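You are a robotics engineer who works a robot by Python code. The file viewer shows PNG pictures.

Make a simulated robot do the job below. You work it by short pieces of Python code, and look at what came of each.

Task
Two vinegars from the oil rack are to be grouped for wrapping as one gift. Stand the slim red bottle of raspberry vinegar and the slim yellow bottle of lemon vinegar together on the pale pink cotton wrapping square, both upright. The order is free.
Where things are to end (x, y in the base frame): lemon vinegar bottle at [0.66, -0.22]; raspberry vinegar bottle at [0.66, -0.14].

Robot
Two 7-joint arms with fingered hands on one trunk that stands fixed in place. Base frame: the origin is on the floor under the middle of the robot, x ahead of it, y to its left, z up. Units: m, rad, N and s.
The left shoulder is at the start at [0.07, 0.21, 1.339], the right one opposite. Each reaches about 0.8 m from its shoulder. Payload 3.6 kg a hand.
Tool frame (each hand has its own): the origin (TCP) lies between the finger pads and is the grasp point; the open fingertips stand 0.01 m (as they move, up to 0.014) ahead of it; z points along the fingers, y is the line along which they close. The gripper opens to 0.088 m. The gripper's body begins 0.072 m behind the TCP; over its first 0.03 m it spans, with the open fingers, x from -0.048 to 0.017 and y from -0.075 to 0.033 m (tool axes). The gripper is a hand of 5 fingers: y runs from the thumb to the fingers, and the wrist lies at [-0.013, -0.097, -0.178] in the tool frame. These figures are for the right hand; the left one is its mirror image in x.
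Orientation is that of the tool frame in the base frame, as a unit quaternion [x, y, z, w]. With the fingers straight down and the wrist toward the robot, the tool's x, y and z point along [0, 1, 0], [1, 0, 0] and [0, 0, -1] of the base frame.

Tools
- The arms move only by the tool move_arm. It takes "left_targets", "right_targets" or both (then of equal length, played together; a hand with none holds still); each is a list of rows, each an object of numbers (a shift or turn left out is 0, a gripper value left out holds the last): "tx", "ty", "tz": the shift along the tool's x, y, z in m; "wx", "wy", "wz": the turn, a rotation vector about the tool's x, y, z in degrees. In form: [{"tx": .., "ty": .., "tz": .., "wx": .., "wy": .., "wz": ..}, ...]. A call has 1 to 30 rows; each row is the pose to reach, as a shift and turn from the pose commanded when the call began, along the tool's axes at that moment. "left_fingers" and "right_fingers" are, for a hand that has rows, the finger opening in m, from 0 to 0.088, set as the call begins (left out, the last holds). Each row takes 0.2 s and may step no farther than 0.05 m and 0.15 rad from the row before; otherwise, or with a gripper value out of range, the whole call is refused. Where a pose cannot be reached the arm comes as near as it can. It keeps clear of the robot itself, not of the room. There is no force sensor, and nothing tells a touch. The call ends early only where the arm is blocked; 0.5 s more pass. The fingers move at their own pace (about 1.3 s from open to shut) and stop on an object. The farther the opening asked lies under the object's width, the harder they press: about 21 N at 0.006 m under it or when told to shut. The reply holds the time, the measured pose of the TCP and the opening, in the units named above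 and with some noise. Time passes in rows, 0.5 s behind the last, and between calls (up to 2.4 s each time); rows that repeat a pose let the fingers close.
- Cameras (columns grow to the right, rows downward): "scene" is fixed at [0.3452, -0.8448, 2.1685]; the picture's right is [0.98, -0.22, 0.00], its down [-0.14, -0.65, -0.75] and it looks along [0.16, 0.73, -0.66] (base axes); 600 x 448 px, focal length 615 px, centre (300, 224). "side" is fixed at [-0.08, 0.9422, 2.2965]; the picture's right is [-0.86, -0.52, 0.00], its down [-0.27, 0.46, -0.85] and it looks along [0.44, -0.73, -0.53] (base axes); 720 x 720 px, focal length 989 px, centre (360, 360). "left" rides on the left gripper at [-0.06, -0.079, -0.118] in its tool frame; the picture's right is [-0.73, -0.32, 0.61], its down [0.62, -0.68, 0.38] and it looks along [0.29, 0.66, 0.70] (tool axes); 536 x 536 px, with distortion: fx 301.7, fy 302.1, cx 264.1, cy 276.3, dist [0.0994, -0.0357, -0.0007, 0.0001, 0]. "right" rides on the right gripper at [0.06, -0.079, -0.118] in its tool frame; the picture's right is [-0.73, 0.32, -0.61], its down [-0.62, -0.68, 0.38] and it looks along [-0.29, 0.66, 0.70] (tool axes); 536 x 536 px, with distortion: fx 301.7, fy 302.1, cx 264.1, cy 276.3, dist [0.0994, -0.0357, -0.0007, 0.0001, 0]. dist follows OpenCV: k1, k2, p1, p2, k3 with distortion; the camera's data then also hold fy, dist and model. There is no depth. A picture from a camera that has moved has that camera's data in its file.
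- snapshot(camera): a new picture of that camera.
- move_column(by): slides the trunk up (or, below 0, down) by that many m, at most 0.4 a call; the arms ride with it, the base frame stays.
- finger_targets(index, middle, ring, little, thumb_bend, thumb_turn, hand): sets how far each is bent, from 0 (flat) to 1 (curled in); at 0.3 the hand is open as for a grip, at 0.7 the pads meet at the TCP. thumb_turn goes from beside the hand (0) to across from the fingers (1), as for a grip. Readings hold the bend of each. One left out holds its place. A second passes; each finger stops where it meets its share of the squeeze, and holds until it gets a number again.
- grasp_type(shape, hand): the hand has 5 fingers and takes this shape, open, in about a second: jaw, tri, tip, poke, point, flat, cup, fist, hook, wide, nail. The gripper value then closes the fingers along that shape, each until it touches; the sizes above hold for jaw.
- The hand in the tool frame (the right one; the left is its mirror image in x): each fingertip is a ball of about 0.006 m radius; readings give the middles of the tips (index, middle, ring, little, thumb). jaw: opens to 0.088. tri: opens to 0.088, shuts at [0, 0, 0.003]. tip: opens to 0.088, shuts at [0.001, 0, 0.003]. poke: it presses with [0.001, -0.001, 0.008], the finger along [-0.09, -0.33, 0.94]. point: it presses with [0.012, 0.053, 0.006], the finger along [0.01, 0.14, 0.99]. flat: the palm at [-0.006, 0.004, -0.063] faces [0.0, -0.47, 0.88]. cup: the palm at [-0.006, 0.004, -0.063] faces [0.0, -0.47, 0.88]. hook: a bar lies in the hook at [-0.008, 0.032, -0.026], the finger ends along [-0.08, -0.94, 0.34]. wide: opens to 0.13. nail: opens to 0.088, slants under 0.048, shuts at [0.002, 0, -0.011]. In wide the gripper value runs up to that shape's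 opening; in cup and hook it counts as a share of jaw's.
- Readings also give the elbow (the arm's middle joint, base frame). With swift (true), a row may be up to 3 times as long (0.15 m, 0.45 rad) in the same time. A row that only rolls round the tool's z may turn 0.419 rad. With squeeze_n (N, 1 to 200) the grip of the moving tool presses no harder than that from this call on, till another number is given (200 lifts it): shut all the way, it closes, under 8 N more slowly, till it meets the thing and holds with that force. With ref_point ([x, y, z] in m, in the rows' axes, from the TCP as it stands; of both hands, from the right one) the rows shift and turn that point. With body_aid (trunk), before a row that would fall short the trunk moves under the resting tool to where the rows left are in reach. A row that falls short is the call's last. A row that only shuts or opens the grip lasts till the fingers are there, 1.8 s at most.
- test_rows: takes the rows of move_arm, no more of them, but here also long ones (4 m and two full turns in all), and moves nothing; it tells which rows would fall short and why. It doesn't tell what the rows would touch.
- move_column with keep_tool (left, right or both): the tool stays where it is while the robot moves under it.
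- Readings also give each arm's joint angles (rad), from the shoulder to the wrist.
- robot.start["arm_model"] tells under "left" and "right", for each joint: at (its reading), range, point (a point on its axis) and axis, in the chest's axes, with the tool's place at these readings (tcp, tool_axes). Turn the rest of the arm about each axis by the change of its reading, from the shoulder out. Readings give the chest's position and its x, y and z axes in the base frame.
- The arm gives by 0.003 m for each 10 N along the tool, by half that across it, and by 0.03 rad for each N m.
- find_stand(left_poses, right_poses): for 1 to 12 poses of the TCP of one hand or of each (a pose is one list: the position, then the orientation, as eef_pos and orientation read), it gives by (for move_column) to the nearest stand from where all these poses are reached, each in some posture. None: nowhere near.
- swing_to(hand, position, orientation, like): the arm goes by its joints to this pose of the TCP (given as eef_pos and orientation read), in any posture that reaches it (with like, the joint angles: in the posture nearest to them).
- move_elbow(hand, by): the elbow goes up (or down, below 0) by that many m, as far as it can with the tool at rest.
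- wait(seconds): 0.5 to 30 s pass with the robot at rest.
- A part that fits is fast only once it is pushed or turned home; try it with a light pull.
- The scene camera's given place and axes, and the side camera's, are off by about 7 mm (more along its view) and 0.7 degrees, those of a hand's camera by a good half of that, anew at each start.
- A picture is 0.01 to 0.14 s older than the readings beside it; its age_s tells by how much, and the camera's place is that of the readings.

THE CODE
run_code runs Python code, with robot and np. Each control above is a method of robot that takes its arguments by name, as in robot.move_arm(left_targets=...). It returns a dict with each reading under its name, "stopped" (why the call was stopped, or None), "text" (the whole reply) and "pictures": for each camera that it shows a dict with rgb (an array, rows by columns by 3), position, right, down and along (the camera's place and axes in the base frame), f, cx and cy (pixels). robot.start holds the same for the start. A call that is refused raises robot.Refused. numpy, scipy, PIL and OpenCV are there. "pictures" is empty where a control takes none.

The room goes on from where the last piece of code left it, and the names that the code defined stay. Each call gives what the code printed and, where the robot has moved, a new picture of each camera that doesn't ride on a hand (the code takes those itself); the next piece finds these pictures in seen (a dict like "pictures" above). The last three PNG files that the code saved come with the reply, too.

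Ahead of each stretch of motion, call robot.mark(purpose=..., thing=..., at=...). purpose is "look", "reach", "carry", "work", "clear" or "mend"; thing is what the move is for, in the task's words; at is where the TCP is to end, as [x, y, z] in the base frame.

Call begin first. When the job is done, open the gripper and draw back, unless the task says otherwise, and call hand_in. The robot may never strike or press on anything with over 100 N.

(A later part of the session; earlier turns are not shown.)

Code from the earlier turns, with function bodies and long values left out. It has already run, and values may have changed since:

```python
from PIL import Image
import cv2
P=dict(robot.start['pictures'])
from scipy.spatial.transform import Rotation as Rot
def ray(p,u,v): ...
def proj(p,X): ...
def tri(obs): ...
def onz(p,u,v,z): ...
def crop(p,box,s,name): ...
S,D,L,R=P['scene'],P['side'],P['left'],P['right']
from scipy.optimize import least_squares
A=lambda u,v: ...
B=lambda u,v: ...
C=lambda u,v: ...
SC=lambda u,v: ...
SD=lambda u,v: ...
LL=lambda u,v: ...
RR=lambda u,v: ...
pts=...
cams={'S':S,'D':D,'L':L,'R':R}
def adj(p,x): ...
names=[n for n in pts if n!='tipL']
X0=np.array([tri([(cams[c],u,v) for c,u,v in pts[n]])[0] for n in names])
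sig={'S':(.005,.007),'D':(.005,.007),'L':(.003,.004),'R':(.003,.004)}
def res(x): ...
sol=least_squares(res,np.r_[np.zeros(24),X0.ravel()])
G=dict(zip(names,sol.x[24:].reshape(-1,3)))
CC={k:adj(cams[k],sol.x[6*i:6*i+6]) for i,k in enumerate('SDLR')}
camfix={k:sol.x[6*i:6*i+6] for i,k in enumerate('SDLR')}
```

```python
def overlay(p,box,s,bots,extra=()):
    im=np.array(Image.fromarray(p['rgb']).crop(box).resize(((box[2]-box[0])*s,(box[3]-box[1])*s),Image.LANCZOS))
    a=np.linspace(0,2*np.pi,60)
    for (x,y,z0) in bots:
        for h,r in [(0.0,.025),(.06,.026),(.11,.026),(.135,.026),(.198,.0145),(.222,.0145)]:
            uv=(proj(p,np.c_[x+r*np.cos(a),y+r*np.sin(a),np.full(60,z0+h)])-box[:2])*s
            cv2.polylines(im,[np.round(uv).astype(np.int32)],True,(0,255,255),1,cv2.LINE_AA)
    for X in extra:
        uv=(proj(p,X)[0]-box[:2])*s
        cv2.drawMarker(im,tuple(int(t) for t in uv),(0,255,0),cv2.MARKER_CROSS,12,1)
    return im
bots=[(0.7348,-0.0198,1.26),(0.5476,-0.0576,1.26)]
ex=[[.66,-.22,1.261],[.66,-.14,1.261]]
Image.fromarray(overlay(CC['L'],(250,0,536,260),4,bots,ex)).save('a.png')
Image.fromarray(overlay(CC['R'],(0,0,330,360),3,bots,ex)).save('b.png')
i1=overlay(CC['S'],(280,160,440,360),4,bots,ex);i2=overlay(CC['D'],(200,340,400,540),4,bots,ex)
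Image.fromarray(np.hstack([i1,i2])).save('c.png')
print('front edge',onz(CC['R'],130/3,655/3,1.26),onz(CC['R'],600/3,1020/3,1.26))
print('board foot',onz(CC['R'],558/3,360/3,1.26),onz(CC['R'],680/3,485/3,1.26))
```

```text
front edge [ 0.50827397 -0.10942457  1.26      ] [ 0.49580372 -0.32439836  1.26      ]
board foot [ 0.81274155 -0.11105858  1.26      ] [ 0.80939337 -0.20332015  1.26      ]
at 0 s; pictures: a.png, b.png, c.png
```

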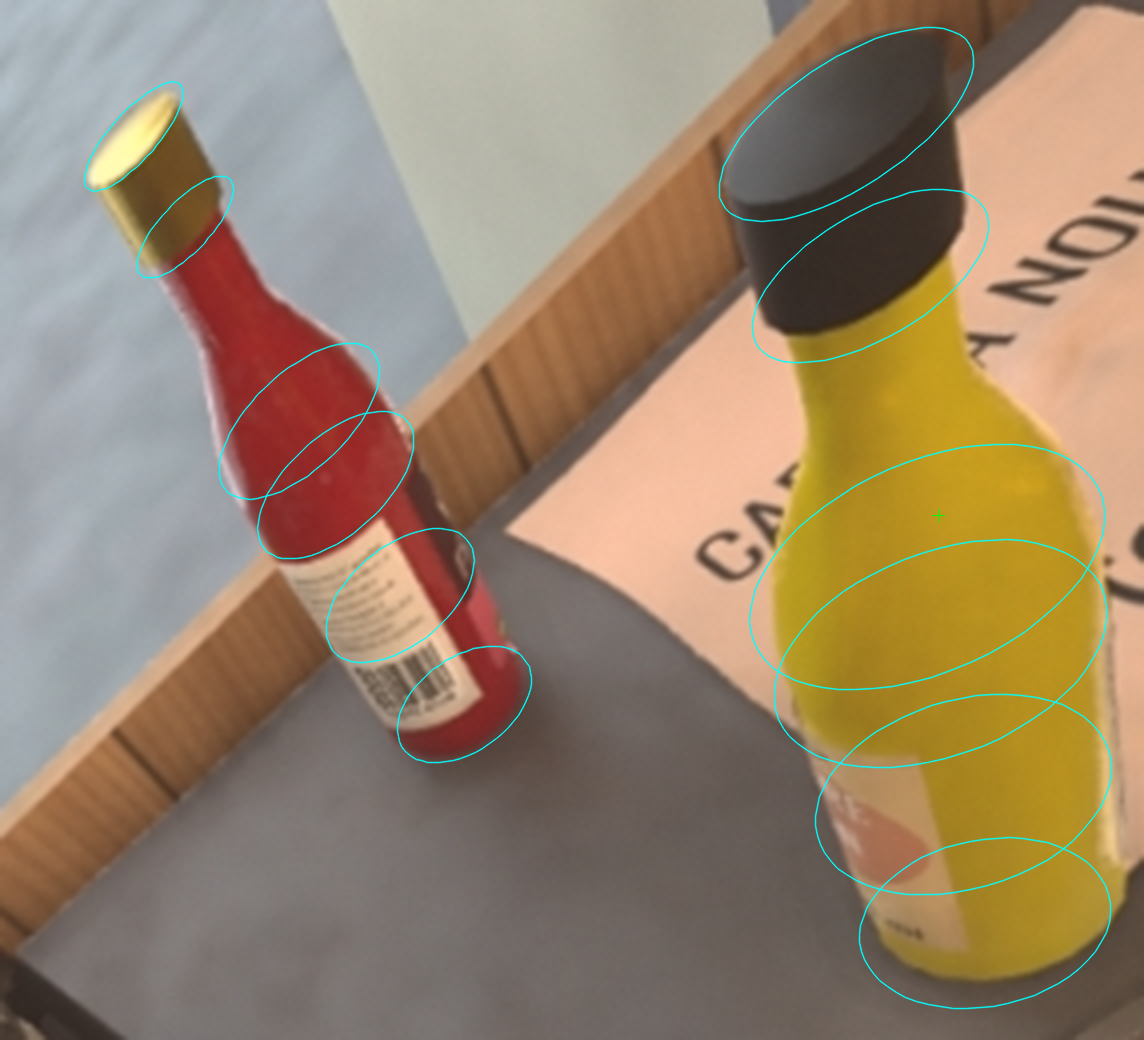

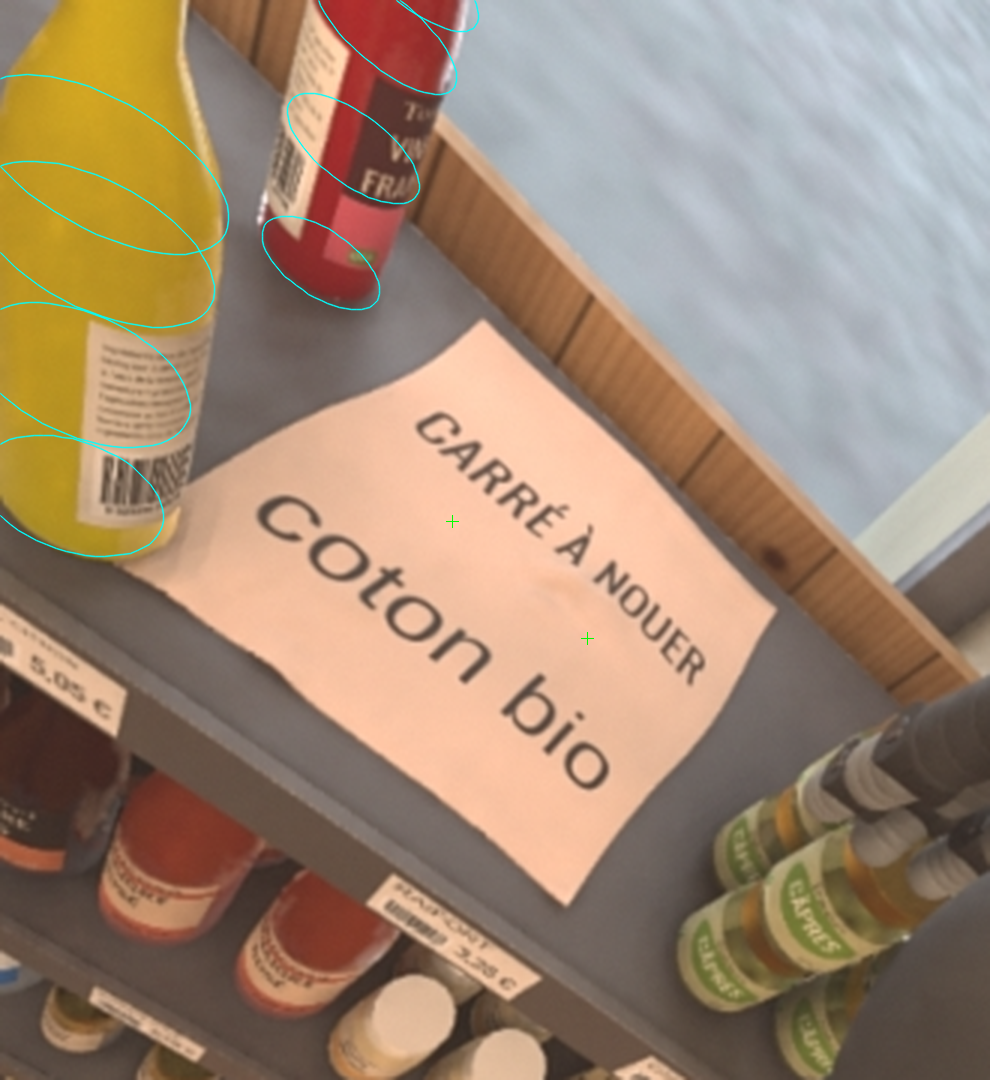

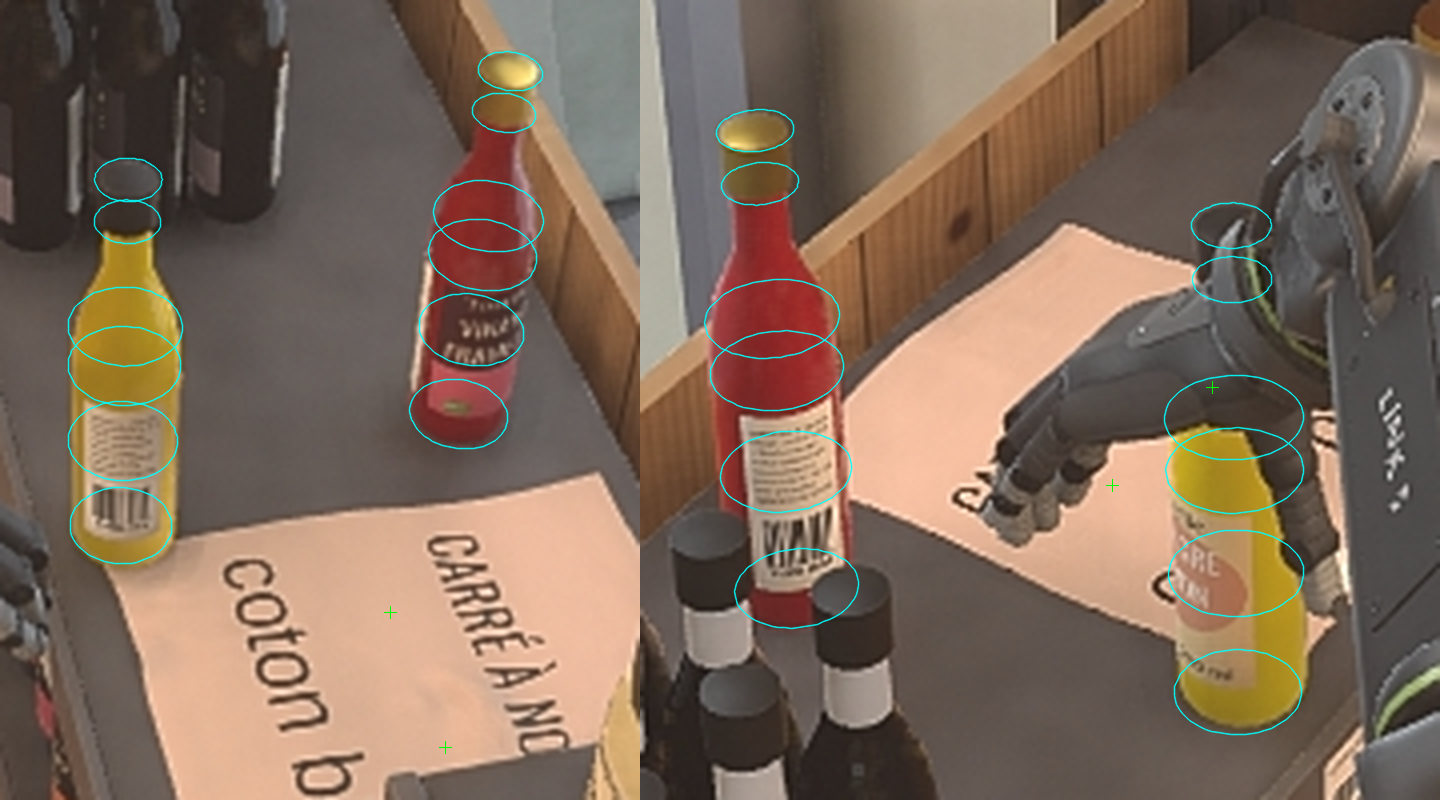

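```python
from scipy.spatial.transform import Slerp
from scipy.interpolate import CubicSpline, PchipInterpolator
def ori(hand,head,pitch):
    h,p=np.radians([head,pitch])
    z=np.array([np.cos(h)*np.cos(p),np.sin(h)*np.cos(p),-np.sin(p)])
    y=np.array([np.sin(h),-np.cos(h),0])*(1 if hand=='right' else -1)
    return Rot.from_matrix(np.c_[np.cross(y,z),y,z])
def hd(a):return np.array([np.cos(np.radians(a)),np.sin(np.radians(a)),0])
cmd={h:(np.array(robot.start[h+'_eef_pos']),Rot.from_quat(robot.start[h+'_orientation'])) for h in['left','right']}
def torows(p0,R0,poses):
    rows=[]
    for p,Rr in poses:
        t=R0.inv().apply(p-p0);w=np.degrees((R0.inv()*Rr).as_rotvec())
        rows.append(dict(zip(['tx','ty','tz','wx','wy','wz'],map(float,np.r_[t,w]))))
    return rows
def bez(ps,s):
    ps=[np.array(p,float) for p in ps]
    while len(ps)>1:ps=[a*(1-s)+b*s for a,b in zip(ps[:-1],ps[1:])]
    return ps[0]
def ease(n,k=0.6):
    t=np.arange(1,n+1)/n
    return (1-k)*t+k*(0.5-0.5*np.cos(np.pi*t))
def path(ps,R0,R1,n,k=0.6,rr=(0,1)):
    sl=Slerp([0,1],Rot.concatenate([R0,R1]))
    ss=np.linspace(0,1,400);Q=np.array([bez(ps,s) for s in ss]);al=np.r_[0,np.cumsum(np.linalg.norm(np.diff(Q,axis=0),axis=1))];al/=al[-1]
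    return [(bez(ps,np.interp(a,al,ss)),sl(np.clip((a-rr[0])/(rr[1]-rr[0]),0,1))) for a in ease(n,k)]
def steps(p0,R0,poses):
    P_=[(p0,R0)]+list(poses)
    return round(max(np.linalg.norm(b[0]-a[0]) for a,b in zip(P_,P_[1:])),3),round(max((a[1].inv()*b[1]).magnitude() for a,b in zip(P_,P_[1:])),3)
# hand as spheres (right hand, tool frame)
HS=[]
for x in[.008,-.008,-.024,-.038]:
    for y,z,r in[(.05,.002,.008),(.052,-.02,.01),(.042,-.045,.011),(.02,-.072,.013),(-.01,-.095,.015)]:HS.append((x,y,z,r))
HS+=[(0,-.05,.001,.008),(0,-.048,-.03,.011),(0,-.05,-.06,.014),(-.005,-.055,-.09,.02),(-.013,-.05,-.115,.04),(-.013,-.075,-.15,.045),(-.013,-.097,-.178,.058),(.06,-.079,-.118,.03)]
HS=np.array(HS)
obst={'d11':(.552,.17,.027,1.475),'d12':(.609,.171,.027,1.475),'d13':(.665,.17,.027,1.475),'d21':(.552,.227,.027,1.475),'cap1':(.554,-.361,.027,1.395),'cap1b':(.612,-.361,.027,1.395),'cap2':(.554,-.423,.027,1.395)}
def clear(hand,poses,extra={}):
    ob={**obst,**extra};out={}
    H=HS[:,:3]*([1,1,1] if hand=='right' else [-1,1,1])
    for p,Rr in poses:
        W=Rr.apply(H)+p
        for n,(x,y,r,top) in ob.items():
            dr=np.hypot(W[:,0]-x,W[:,1]-y)-r;dz=W[:,2]-top
            d=np.where(dz>0,np.hypot(np.maximum(dr,0),dz),dr)-HS[:,3]
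            out[n]=min(out.get(n,9),d.min())
        out['shelf']=min(out.get('shelf',9),(np.hypot(np.maximum(.495-W[:,0],0),W[:,2]-1.262)-HS[:,3]).min())
        out['board']=min(out.get('board',9),(np.hypot(np.maximum(.81-W[:,0],0),np.maximum(W[:,2]-1.35,0))-HS[:,3]).min())
    return {k:round(float(v),3) for k,v in out.items() if v<.08}
ZG=1.362;PIT=15
Y=np.array([.548,-.060,ZG]);RD=np.array([.734,-.019,ZG])
Ry=ori('right',58,PIT);Ryp=ori('right',30,PIT)
preY=Y-0.075*hd(58)+[0,0,.015]
p0,R0=cmd['right']
r1=path([p0,[.44,-.225,1.41],preY],R0,Ry,13,k=.5)
print(steps(p0,R0,r1),clear('right',r1,{'yel':(*Y[:2],.026,1.48)}))
gY=Y+.005*hd(58)
r2=path([preY,gY],Ry,Ry,4)
TY=np.array([.66,-.22,ZG])+.005*hd(30)
r3=path([gY,gY+[0,0,.06],TY+[0,0,.06],TY],Ry,Ryp,12)
print(clear('right',r3,{'red':(*RD[:2],.026,1.48)}))
r4=path([TY,TY-.06*hd(25),[.55,-.245,1.40],[.46,-.27,1.44]],Ryp,ori('right',50,25),8,rr=(.3,1))
print(clear('right',r4,{'yel':(.66,-.22,.026,1.48)}))
allr=r1[1::2]+[r1[-1]]+r2[1::2]+r3[1::2]+r4[1::2]
print(robot.test_rows(right_targets=torows(p0,R0,allr)))
p0,R0=cmd['left']
Rr_=ori('left',-32,PIT);Rrp=ori('left',-55,PIT)
preR=RD-.075*hd(-32)+[0,0,.015]
l1=path([p0,[.50,.04,1.50],[.60,.04,1.41],preR],R0,Rr_,15,k=.4)
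print(steps(p0,R0,l1),clear('left',l1,{'red':(*RD[:2],.026,1.48)}))
gR=RD+.005*hd(-32);TR=np.array([.66,-.14,ZG])+.005*hd(-55)
l2=path([preR,gR],Rr_,Rr_,4)
l3=path([gR,gR+[0,0,.05],TR+[0,0,.05],TR],Rr_,Rrp,10)
print(clear('left',l2+l3,{'yel':(.66,-.22,.026,1.48)}))
print(robot.test_rows(left_targets=torows(p0,R0,l1+l2[1::2]+l3[1::2])))
```

```text
(np.float64(0.022), 0.139) {'yel': 0.053, 'shelf': 0.07}
{'cap1': 0.06, 'cap1b': 0.047, 'shelf': 0.055}
{'cap1': 0.012, 'cap1b': 0.026, 'cap2': 0.071, 'yel': 0.015, 'shelf': 0.056}
{'stopped': None, 'text': 'every row is in reach\nright fingertips at the last pose, as now bent (base frame): [[0.498, -0.297, 1.445], [0.495, -0.302, 1.432], [0.49, -0.308, 1.42], [0.476, -0.322, 1.415], [0.42, -0.236, 1.441]]', 'every row is in reach': '', 'right fingertips at the last pose, as now bent (base frame)': [[0.498, -0.297, 1.445], [0.495, -0.302, 1.432], [0.49, -0.308, 1.42], [0.476, -0.322, 1.415], [0.42, -0.236, 1.441]], 'pictures': {}}
(np.float64(0.022), 0.132) {'d11': 0.016, 'd12': 0.027, 'd13': 0.044, 'd21': 0.059, 'red': 0.053, 'shelf': 0.07}
{'d11': 0.072, 'd12': 0.061, 'd13': 0.055, 'yel': 0.025, 'shelf': 0.055, 'board': 0.038}
{'stopped': None, 'text': 'every row is in reach\nleft fingertips at the last pose, as now bent (base frame): [[0.703, -0.118, 1.367], [0.702, -0.115, 1.354], [0.698, -0.11, 1.341], [0.686, -0.095, 1.332], [0.62, -0.172, 1.362]]', 'every row is in reach': '', 'left fingertips at the last pose, as now bent (base frame)': [[0.703, -0.118, 1.367], [0.702, -0.115, 1.354], [0.698, -0.11, 1.341], [0.686, -0.095, 1.332], [0.62, -0.172, 1.362]], 'pictures': {}}
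at 0 s; pictures: scene, side
```

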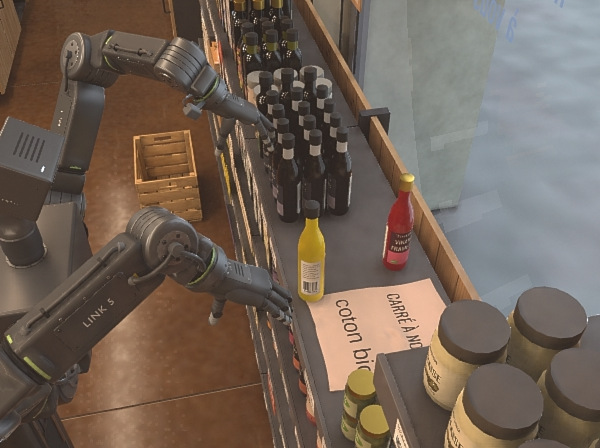

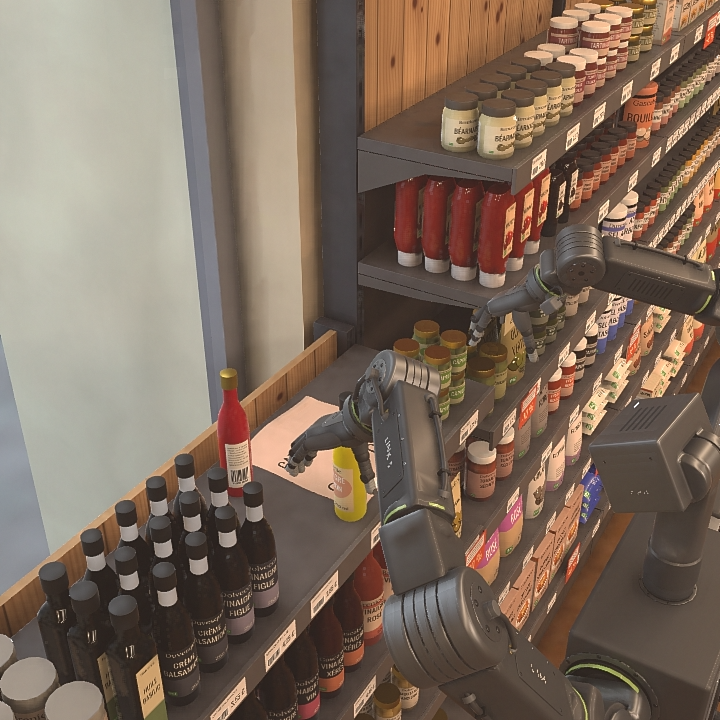

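```python
def go(hand,poses,**kw):
    p0,R0=cmd[hand]
    r=robot.move_arm(**{hand+'_targets':torows(p0,R0,poses)},**kw)
    cmd[hand]=poses[-1]
    pm=np.array(r[hand+'_eef_pos']);Rm=Rot.from_quat(r[hand+'_orientation'])
    print('stopped',r['stopped'],'t',r['t'],'pos',pm,'err',np.round(pm-poses[-1][0],4),'rot err deg',np.round(np.degrees((Rm*poses[-1][1].inv()).as_rotvec()),2),'w',r[hand+'_width'])
    print('elbow',r[hand+'_elbow'],'q',r[hand+'_joint angles'],'chest',r['chest position'],'bend',r[hand+'_bend'])
    return r
def snap(c):
    return robot.snapshot(camera=c)['pictures'][c]
def fixhand(p,k):
    p0=cams[k];x=camfix[k]
    M0=np.c_[p0['right'],p0['down'],p0['along']];M=np.c_[p['right'],p['down'],p['along']]
    T=M@M0.T
    return adj(p,np.r_[T@x[:3],T@x[3:]])
robot.mark(purpose='reach',thing='lemon vinegar bottle',at=[float(v) for v in gY])
r=go('right',r1)
R1=snap('right')
Image.fromarray(overlay(fixhand(R1,'R'),(0,0,536,536),2,bots,ex)).save('a.png')
```

```text
stopped None t 4.0 pos [ 0.5065 -0.1216  1.3787] err [-0.0018  0.002   0.0017] rot err deg [0.12 0.22 0.11] w 0.0875
elbow [0.1882, -0.4702, 1.4498] q [-0.714, 2.047, 0.925, 2.407, 0.48, -0.794, 3.009] chest [0.0029, -0.001, 1.3408] bend [0.3, 0.3, 0.3, 0.3, 0.3, 0.97]
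at 4 s; pictures: scene, side, a.png
```

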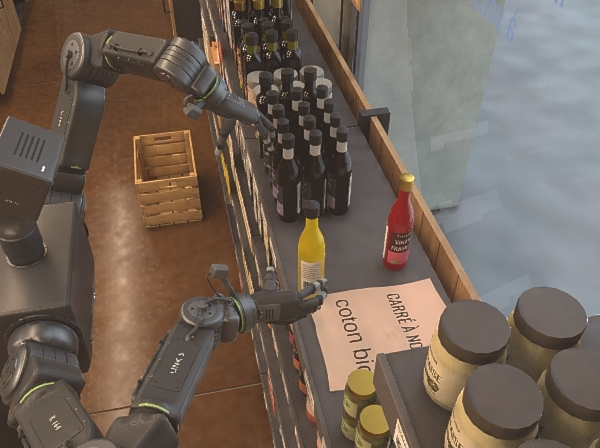

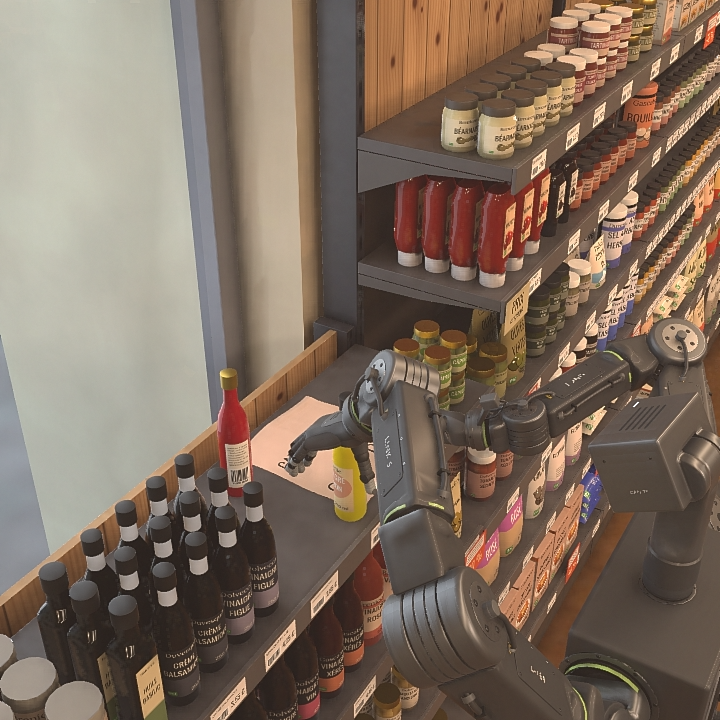

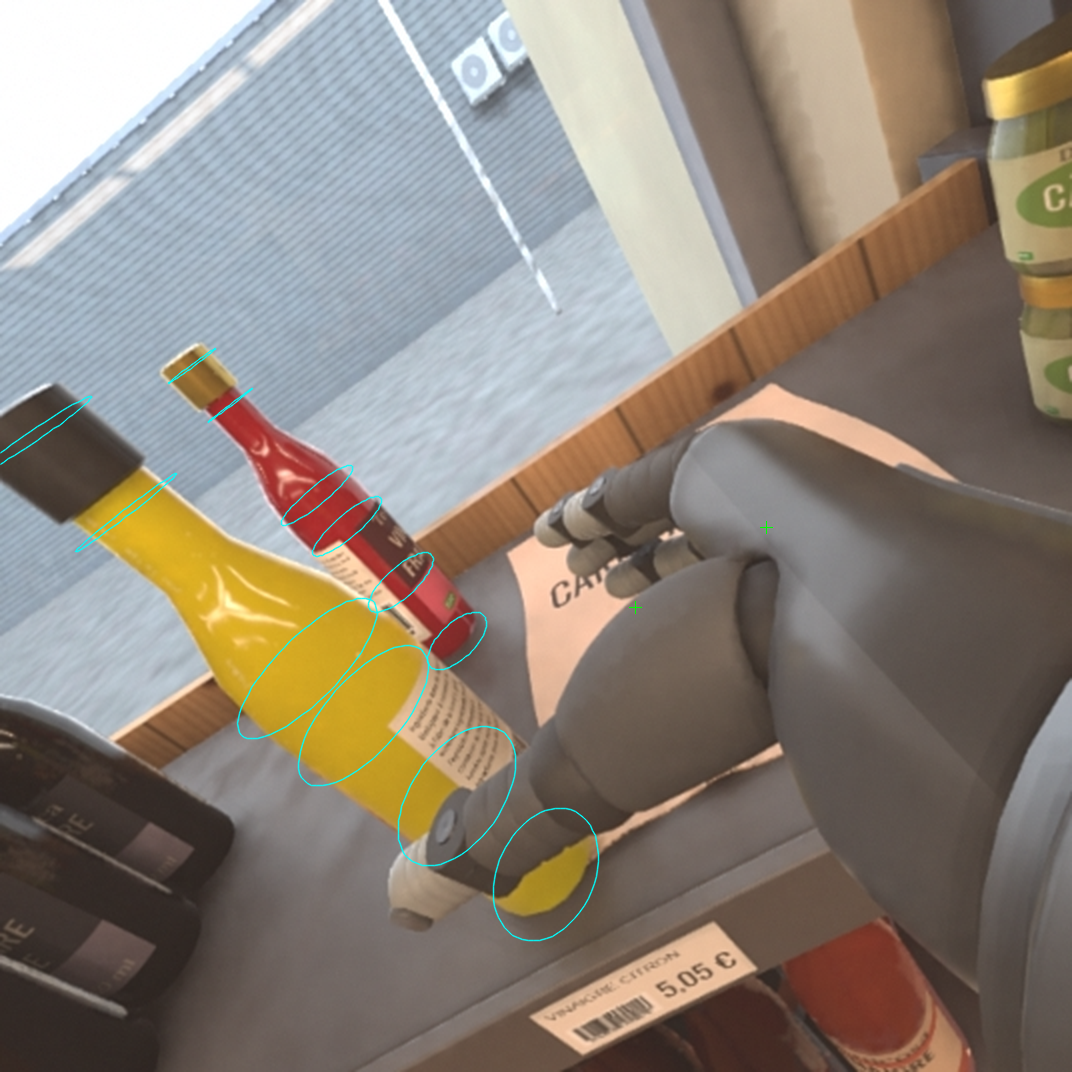

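```python
crop(R1,(0,150,320,480),4,'a.png')
# arm model
def fk(hand,q,chest=np.array([.0025,-.001,1.3405])):
    m=robot.start['arm_model'][hand]
    Rt=np.eye(3);t=np.zeros(3);pts_=[]
    for a0,qq,p,ax in zip(m['at'],q,m['point'],m['axis']):
        p=np.array(p);ax=np.array(ax)/np.linalg.norm(ax)
        pts_.append(Rt@p+t)
        Rj=Rot.from_rotvec(ax*(qq-a0)).as_matrix()
        t=Rt@(p-Rj@p)+t;Rt=Rt@Rj
    return Rt@np.array(m['tcp'])+t+chest,Rot.from_matrix(Rt@np.array(m['tool_axes']).T),np.array(pts_)+chest
def ik(hand,p,Rr,q0,w=0.01):
    rg=np.array(robot.start['arm_model'][hand]['range'])
    def f(q):
        a,b,_=fk(hand,q);return np.r_[(a-p)*5,(b*Rr.inv()).as_rotvec(),w*(q-q0)]
    s=least_squares(f,np.clip(q0,rg[:,0]+1e-3,rg[:,1]-1e-3),bounds=(rg[:,0],rg[:,1]))
    return s.x,np.linalg.norm(s.fun[:6])
q=np.array(r['right_joint angles']);print(fk('right',q)[0])
for p,Rr in r2[1::2]+r3[1::2]+r4[1::2]:
    q,e=ik('right',p,Rr,q);print(np.round(q,2),round(e,4),np.round(fk('right',q)[2][3],3))
```

```text
[ 0.5040378  -0.12067925  1.38105299]
[-0.98  2.15  1.15  2.32  0.44 -0.88  3.  ] 0.0002 [ 0.235 -0.452  1.438]
[-1.13  2.28  1.27  2.23  0.41 -0.94  3.  ] 0.0001 [ 0.273 -0.425  1.429]
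[-1.07  2.29  1.28  2.21  0.5  -0.98  2.97] 0.0 [ 0.269 -0.424  1.441]
[-1.03  2.26  1.28  2.14  0.56 -0.99  2.93] 0.0 [ 0.261 -0.429  1.445]
[-1.03  2.24  1.26  2.06  0.57 -0.99  2.89] 0.0 [ 0.256 -0.435  1.443]
[-1.05  2.22  1.23  1.96  0.54 -0.99  2.89] 0.0 [ 0.256 -0.437  1.437]
[-1.09  2.22  1.21  1.9   0.49 -1.01  2.92] 0.0 [ 0.26  -0.437  1.428]
[-1.14  2.24  1.2   1.89  0.42 -1.05  2.98] 0.0 [ 0.266 -0.435  1.419]
[-1.09  2.11  1.2   2.05  0.43 -1.1   2.96] 0.0 [ 0.236 -0.459  1.416]
[-0.96  1.89  1.23  2.24  0.62 -1.06  2.72] 0.0001 [ 0.177 -0.493  1.404]
[-0.82  1.69  1.33  2.32  1.02 -1.02  2.29] 0.0002 [ 0.121 -0.512  1.379]
[-0.74  1.59  1.4   2.32  1.29 -1.05  2.03] 0.0001 [ 0.097 -0.517  1.363]
at 4 s; pictures: a.png
```

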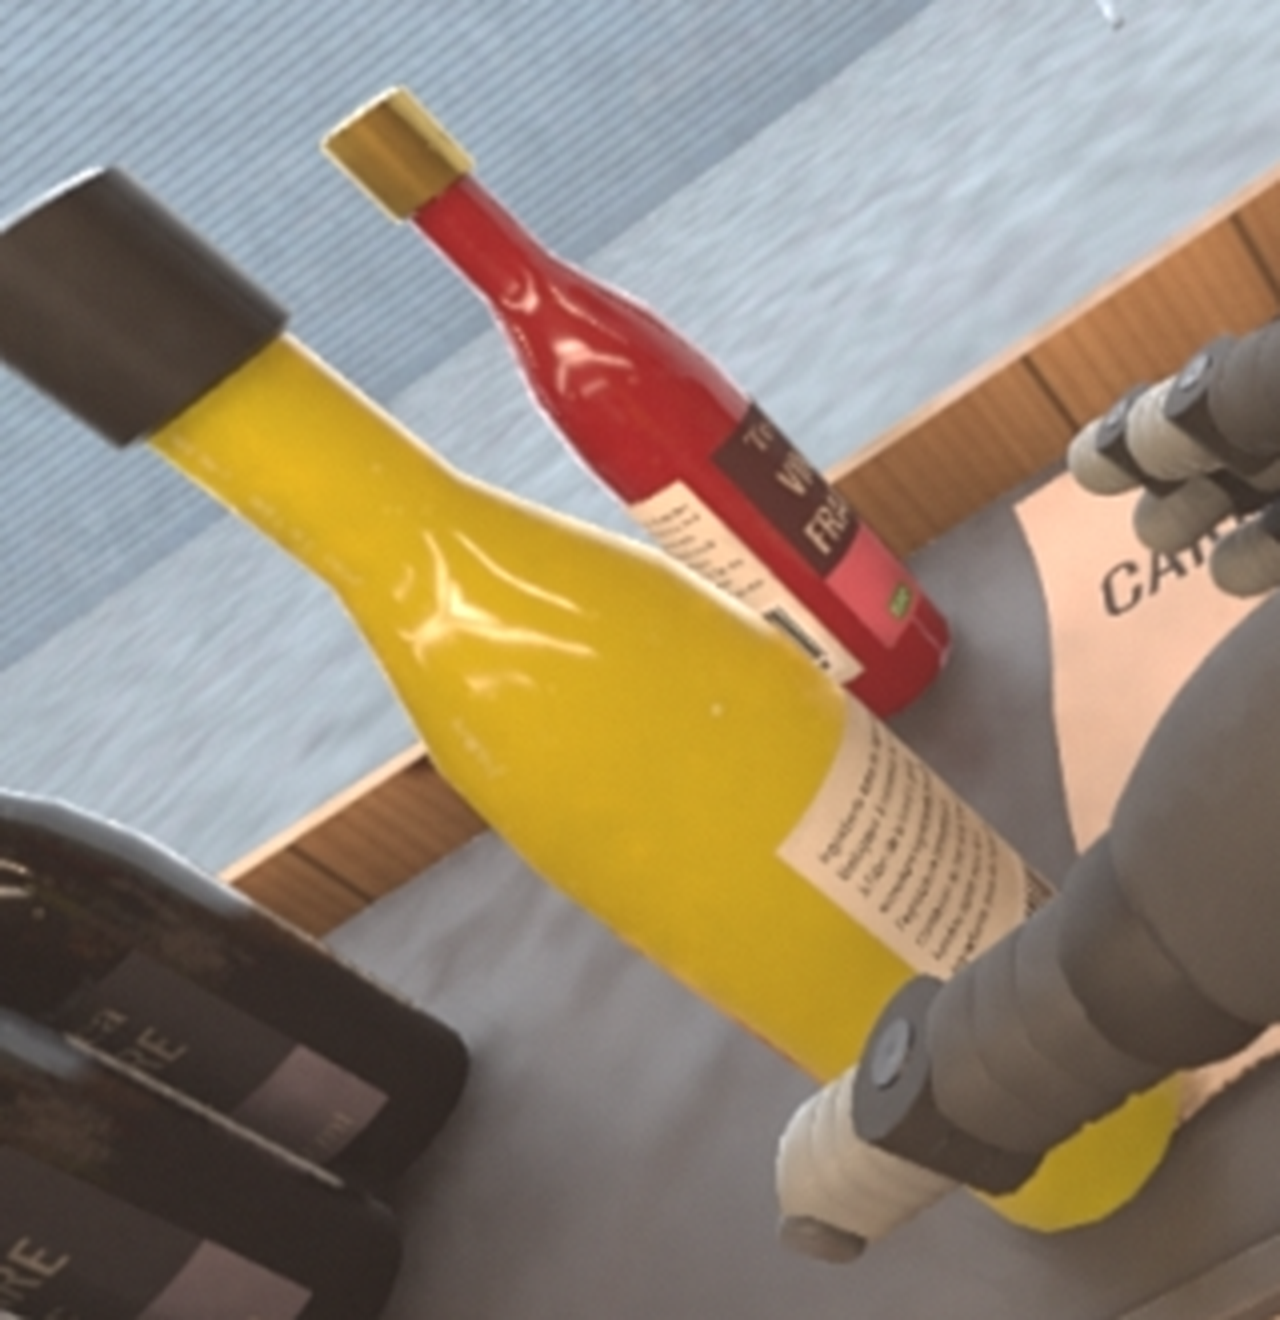

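```python
Q=lambda u,v:('R1',u/4,150+v/4)
cams['R1']=R1
pts['red'].append(Q(362,116));pts['FL'].append(Q(1014,506));pts['FR'].append(('R1',387,191.5))
pts['redcapb']=[Q(438,192),LL(187,222)]
pts['yelcapb']=[Q(206,384),LL(866,262)]
edges={'yel':[Q(560,890),Q(700,990),Q(820,1078),Q(880,720),Q(1000,835),RR(219,270),RR(205,385),RR(186,490),LL(783,650),LL(825,810),LL(862,900),LL(1108,620),LL(1120,790),SC(152,470),SC(152,600),SC(261,470),SC(257,600),SD(613,660),SD(620,820),SD(747,820)],
'red':[Q(600,476),Q(630,505),Q(790,440),Q(930,600),RR(307,10),RR(268,190),RR(450,70),RR(388,255),LL(270,555),LL(375,715),LL(420,470),LL(505,630),SC(508,335),SC(493,470),SC(607,380),SC(592,480),SD(150,540),SD(160,660),SD(281,560),SD(292,690)]}
names=[n for n in pts if n!='tipL']
X0=np.array([tri([(cams[c],u,v) for c,u,v in pts[n]])[0] for n in names])
def mk(x):
    cc={k:adj(cams[k],x[6*i:6*i+6]) for i,k in enumerate('SDLR')}
    T=np.c_[R1['right'],R1['down'],R1['along']]@np.c_[R['right'],R['down'],R['along']].T
    cc['R1']=adj(R1,np.r_[T@x[18:21],T@x[21:24]]+x[24:30]);return cc
def res(x):
    cc=mk(x);X=x[31:].reshape(-1,3);r=[]
    for i,k in enumerate('SDLR'):
        r+=list(x[6*i:6*i+3]/sig[k][0])+list(x[6*i+3:6*i+6]/sig[k][1])
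    r+=list(x[24:27]/.001)+list(x[27:30]/.003)
    for n,Xi in zip(names,X):
        for c,u,v in pts[n]:r+=list((proj(cc[c],Xi)[0]-[u,v])/(0.7 if 'capb' not in n else 1.5))
    g=dict(zip(names,X))
    r+=[(g['FL'][2]-g['NR'][2])/.003,(g['FR'][2]-g['NR'][2])/.003,(g['red'][2]-g['yel'][2])/.002]
    r+=[(g[k][2]-g['d11'][2])/.001 for k in['d12','d13','d21','d22']]
    for b in edges:
        r+=list((g[b][:2]-g[b+'capb'][:2])/.001)
        for c,u,v in edges[b]:
            o,d=ray(cc[c],u,v);n=np.array([-d[1],d[0]])/np.hypot(*d[:2])
            r.append((abs(n@(g[b][:2]-o[:2]))-x[30])/.0015)
    return np.array(r)
sol=least_squares(res,np.r_[np.zeros(30),.026,X0.ravel()])
print(sol.cost,np.round(sol.x[:30].reshape(5,6),4),sol.x[30])
G=dict(zip(names,sol.x[31:].reshape(-1,3)))
for n in names:print(n,np.round(G[n],4))
CC=mk(sol.x);camfix={k:sol.x[6*i:6*i+6] for i,k in enumerate('SDLR')}
q0=np.array(r['right_joint angles'])
for pit in[15,20,25]:
    for p,h in[(gY,58),(TY,30)]:
        qq,e=ik('right',p,ori('right',h,pit),q0);print(pit,h,np.round(qq,2),round(e,4))
```

```text
28.86814655930007 [[ 0.0068 -0.0031 -0.0023 -0.0044 -0.002   0.0002]
 [ 0.0011  0.0005 -0.0016  0.0066 -0.0038 -0.002 ]
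 [-0.0028 -0.0039  0.0073  0.0001 -0.0025 -0.002 ]
 [ 0.0003  0.0001 -0.0012  0.002   0.0013 -0.0016]
 [ 0.0002 -0.0001 -0.0007 -0.0008  0.0021 -0.0004]] 0.024902652049778318
red [ 0.7361 -0.0205  1.4846]
yel [ 0.5493 -0.0612  1.4842]
FL [ 0.7909 -0.0768  1.2632]
FR [ 0.7873 -0.2957  1.2617]
NR [ 0.5303 -0.2871  1.263 ]
d11 [0.5532 0.1687 1.4747]
d12 [0.61   0.1701 1.4747]
d13 [0.6664 0.1688 1.4751]
d21 [0.5541 0.2258 1.4747]
d22 [0.6107 0.2256 1.475 ]
d31 [0.555  0.282  1.4753]
d41 [0.5532 0.3417 1.4756]
d43 [0.6674 0.342  1.476 ]
o1 [0.5507 0.4129 1.4836]
o3 [0.6566 0.4143 1.4833]
cap1 [ 0.5551 -0.3624  1.3929]
cap2 [ 0.5549 -0.424   1.3943]
upshelf [ 0.5012 -0.5189  1.6842]
redcapb [ 0.7359 -0.0211  1.4617]
yelcapb [ 0.548  -0.0601  1.4627]
15 58 [-1.13  2.28  1.27  2.23  0.41 -0.94  3.  ] 0.0002
15 30 [-1.12  2.24  1.16  1.89  0.42 -1.04  3.  ] 0.0002
20 58 [-0.94  2.34  1.11  2.21  0.53 -0.89  3.  ] 0.0001
20 30 [-0.93  2.31  0.96  1.86  0.57 -0.99  3.  ] 0.0001
25 58 [-0.78  2.41  0.96  2.18  0.65 -0.83  2.99] 0.0001
25 30 [-0.84  2.37  0.88  1.83  0.71 -0.95  2.93] 0.0001
at 4 s; pictures: none, as the robot has not moved
```

```python
ZG=1.365;PIT=19
Y=np.array([.549,-.061,ZG]);RD=np.array([.736,-.0205,ZG])
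bots=[(.736,-.0205,1.2625),(.549,-.061,1.2625)]
gY=Y+.006*hd(58);Ry=ori('right',58,PIT)
p0,R0=cmd['right']
robot.mark(purpose='reach',thing='lemon vinegar bottle',at=[float(v) for v in gY])
r=go('right',path([p0,gY],R0,Ry,5,k=.7))
if not r['stopped']:
    r=go('right',[cmd['right']],right_fingers=0.0)
print(r['right_fingertips'])
R2=snap('right')
Image.fromarray(overlay(fixhand(R2,'R'),(0,0,536,536),2,bots,ex)).save('a.png')
```

```text
stopped None t 5.6 pos [ 0.5503 -0.0544  1.3652] err [-0.0019  0.0015  0.0002] rot err deg [ 0.14  0.06 -0.11] w 0.0875
elbow [0.2619, -0.418, 1.4674] q [-0.925, 2.335, 1.117, 2.217, 0.536, -0.901, 3.014] chest [0.0036, 0.0002, 1.3359] bend [0.3, 0.3, 0.3, 0.3, 0.3, 0.97]
stopped None t 8.3 pos [ 0.5512 -0.0537  1.3667] err [-0.001   0.0022  0.0017] rot err deg [-0.09 -0.17 -0.1 ] w 0.0368
elbow [0.2619, -0.418, 1.4674] q [-0.925, 2.335, 1.117, 2.217, 0.532, -0.902, 3.014] chest [0.0041, 0.0003, 1.3359] bend [0.54, 0.51, 0.5, 0.54, 0.55, 1.0]
[[0.0054, 0.0238, 0.0029], [-0.0094, 0.0271, 0.0039], [-0.0233, 0.0288, 0.0006], [-0.0358, 0.0262, -0.0111], [0.0011, -0.0248, 0.0019]]
at 8 s; pictures: scene, side, a.png
```

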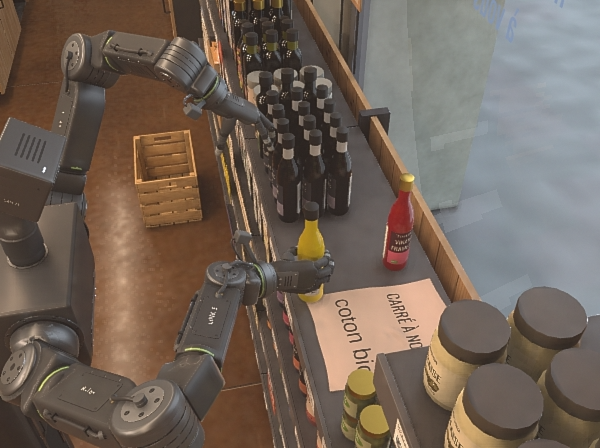

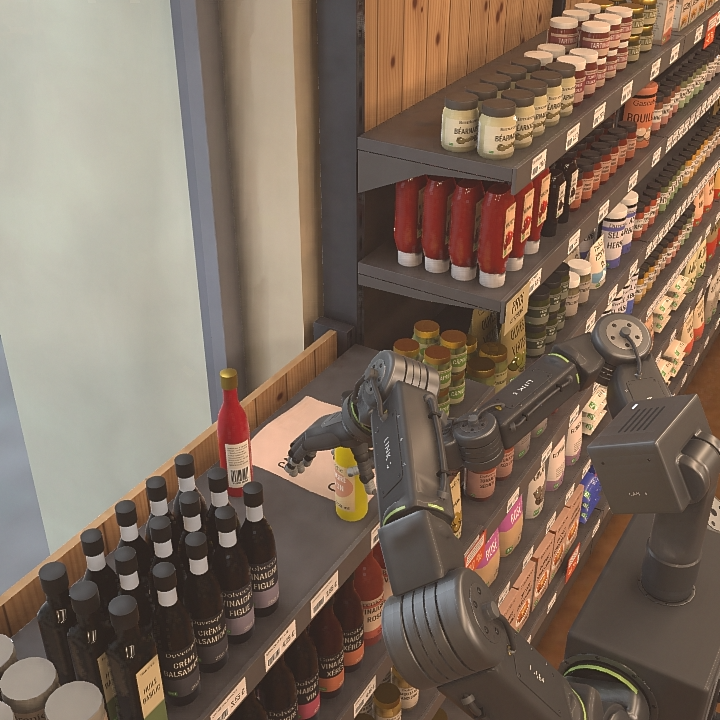

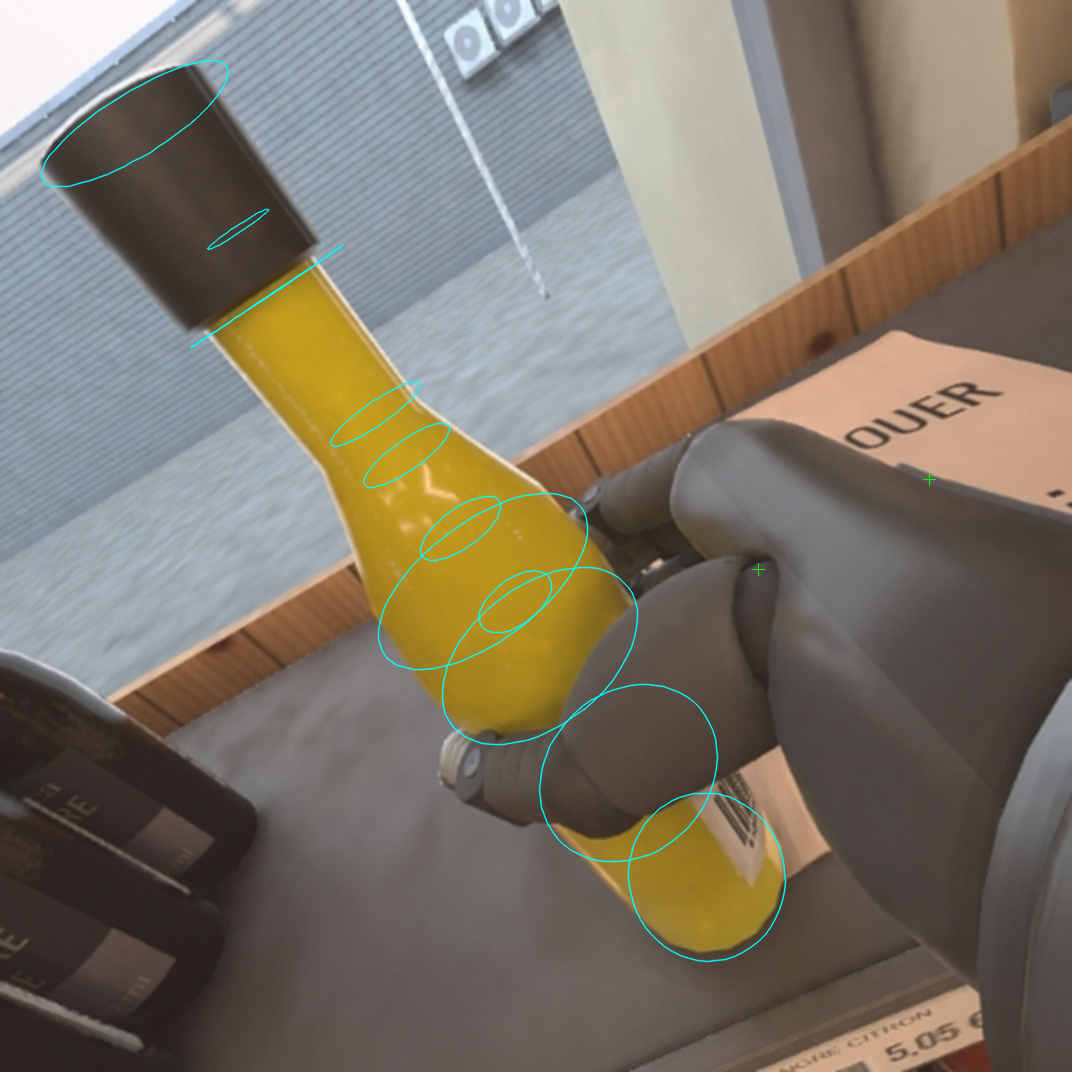

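```python
offR=np.array([-.0014,.0017,0])   # reading minus my commanded pose
Ryp=ori('right',30,PIT)
TY=np.array([.66,-.22,ZG])+.0065*hd(30)-offR
p0,R0=cmd['right']
up=[(p0+[0,0,.005],R0),(p0+[0,0,.015],R0)]
r3=up+path([p0+[0,0,.015],p0+[0,0,.05],TY+[0,0,.055],TY+[0,0,.014]],R0,Ryp,12,k=.55)
print(steps(p0,R0,r3),clear('right',r3,{'red':(*RD[:2],.026,1.485)}))
t=robot.test_rows(right_targets=torows(p0,R0,r3));print(t['text'])
if 'every row is in reach' in t['text']:
    robot.mark(purpose='carry',thing='lemon vinegar bottle',at=[float(v) for v in TY])
    r=go('right',r3)
    R3=snap('right');S3=snap('scene');D3=snap('side');L3=snap('left')
    b=[(.66,-.22,1.2625+.014)]
    Image.fromarray(overlay(fixhand(R3,'R'),(0,0,536,536),2,b,ex)).save('a.png')
    i1=overlay(adj(S3,camfix['S']),(280,200,440,400),4,b,ex);i2=overlay(adj(D3,camfix['D']),(220,280,420,480),4,b,ex)
    Image.fromarray(np.hstack([i1,i2])).save('b.png')
    Image.fromarray(overlay(fixhand(L3,'L'),(250,0,536,260),4,b,ex)).save('c.png')
```

```text
(np.float64(0.024), 0.053) {'cap1': 0.06, 'cap1b': 0.045, 'shelf': 0.063}
every row is in reach
right fingertips at the last pose, as now bent (base frame): [[0.681, -0.236, 1.384], [0.679, -0.24, 1.37], [0.673, -0.246, 1.359], [0.659, -0.251, 1.35], [0.654, -0.194, 1.381]]
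stopped None t 11.6 pos [ 0.6665 -0.2175  1.3823] err [-0.0005  0.001   0.0033] rot err deg [ 0.01  0.04 -0.1 ] w 0.03
elbow [0.2547, -0.421, 1.4674] q [-0.902, 2.307, 0.997, 1.862, 0.613, -0.997, 2.96] chest [0.0038, 0.0002, 1.3359] bend [0.62, 0.55, 0.52, 0.56, 0.55, 1.0]
at 12 s; pictures: scene, side, a.png, b.png, c.png
```

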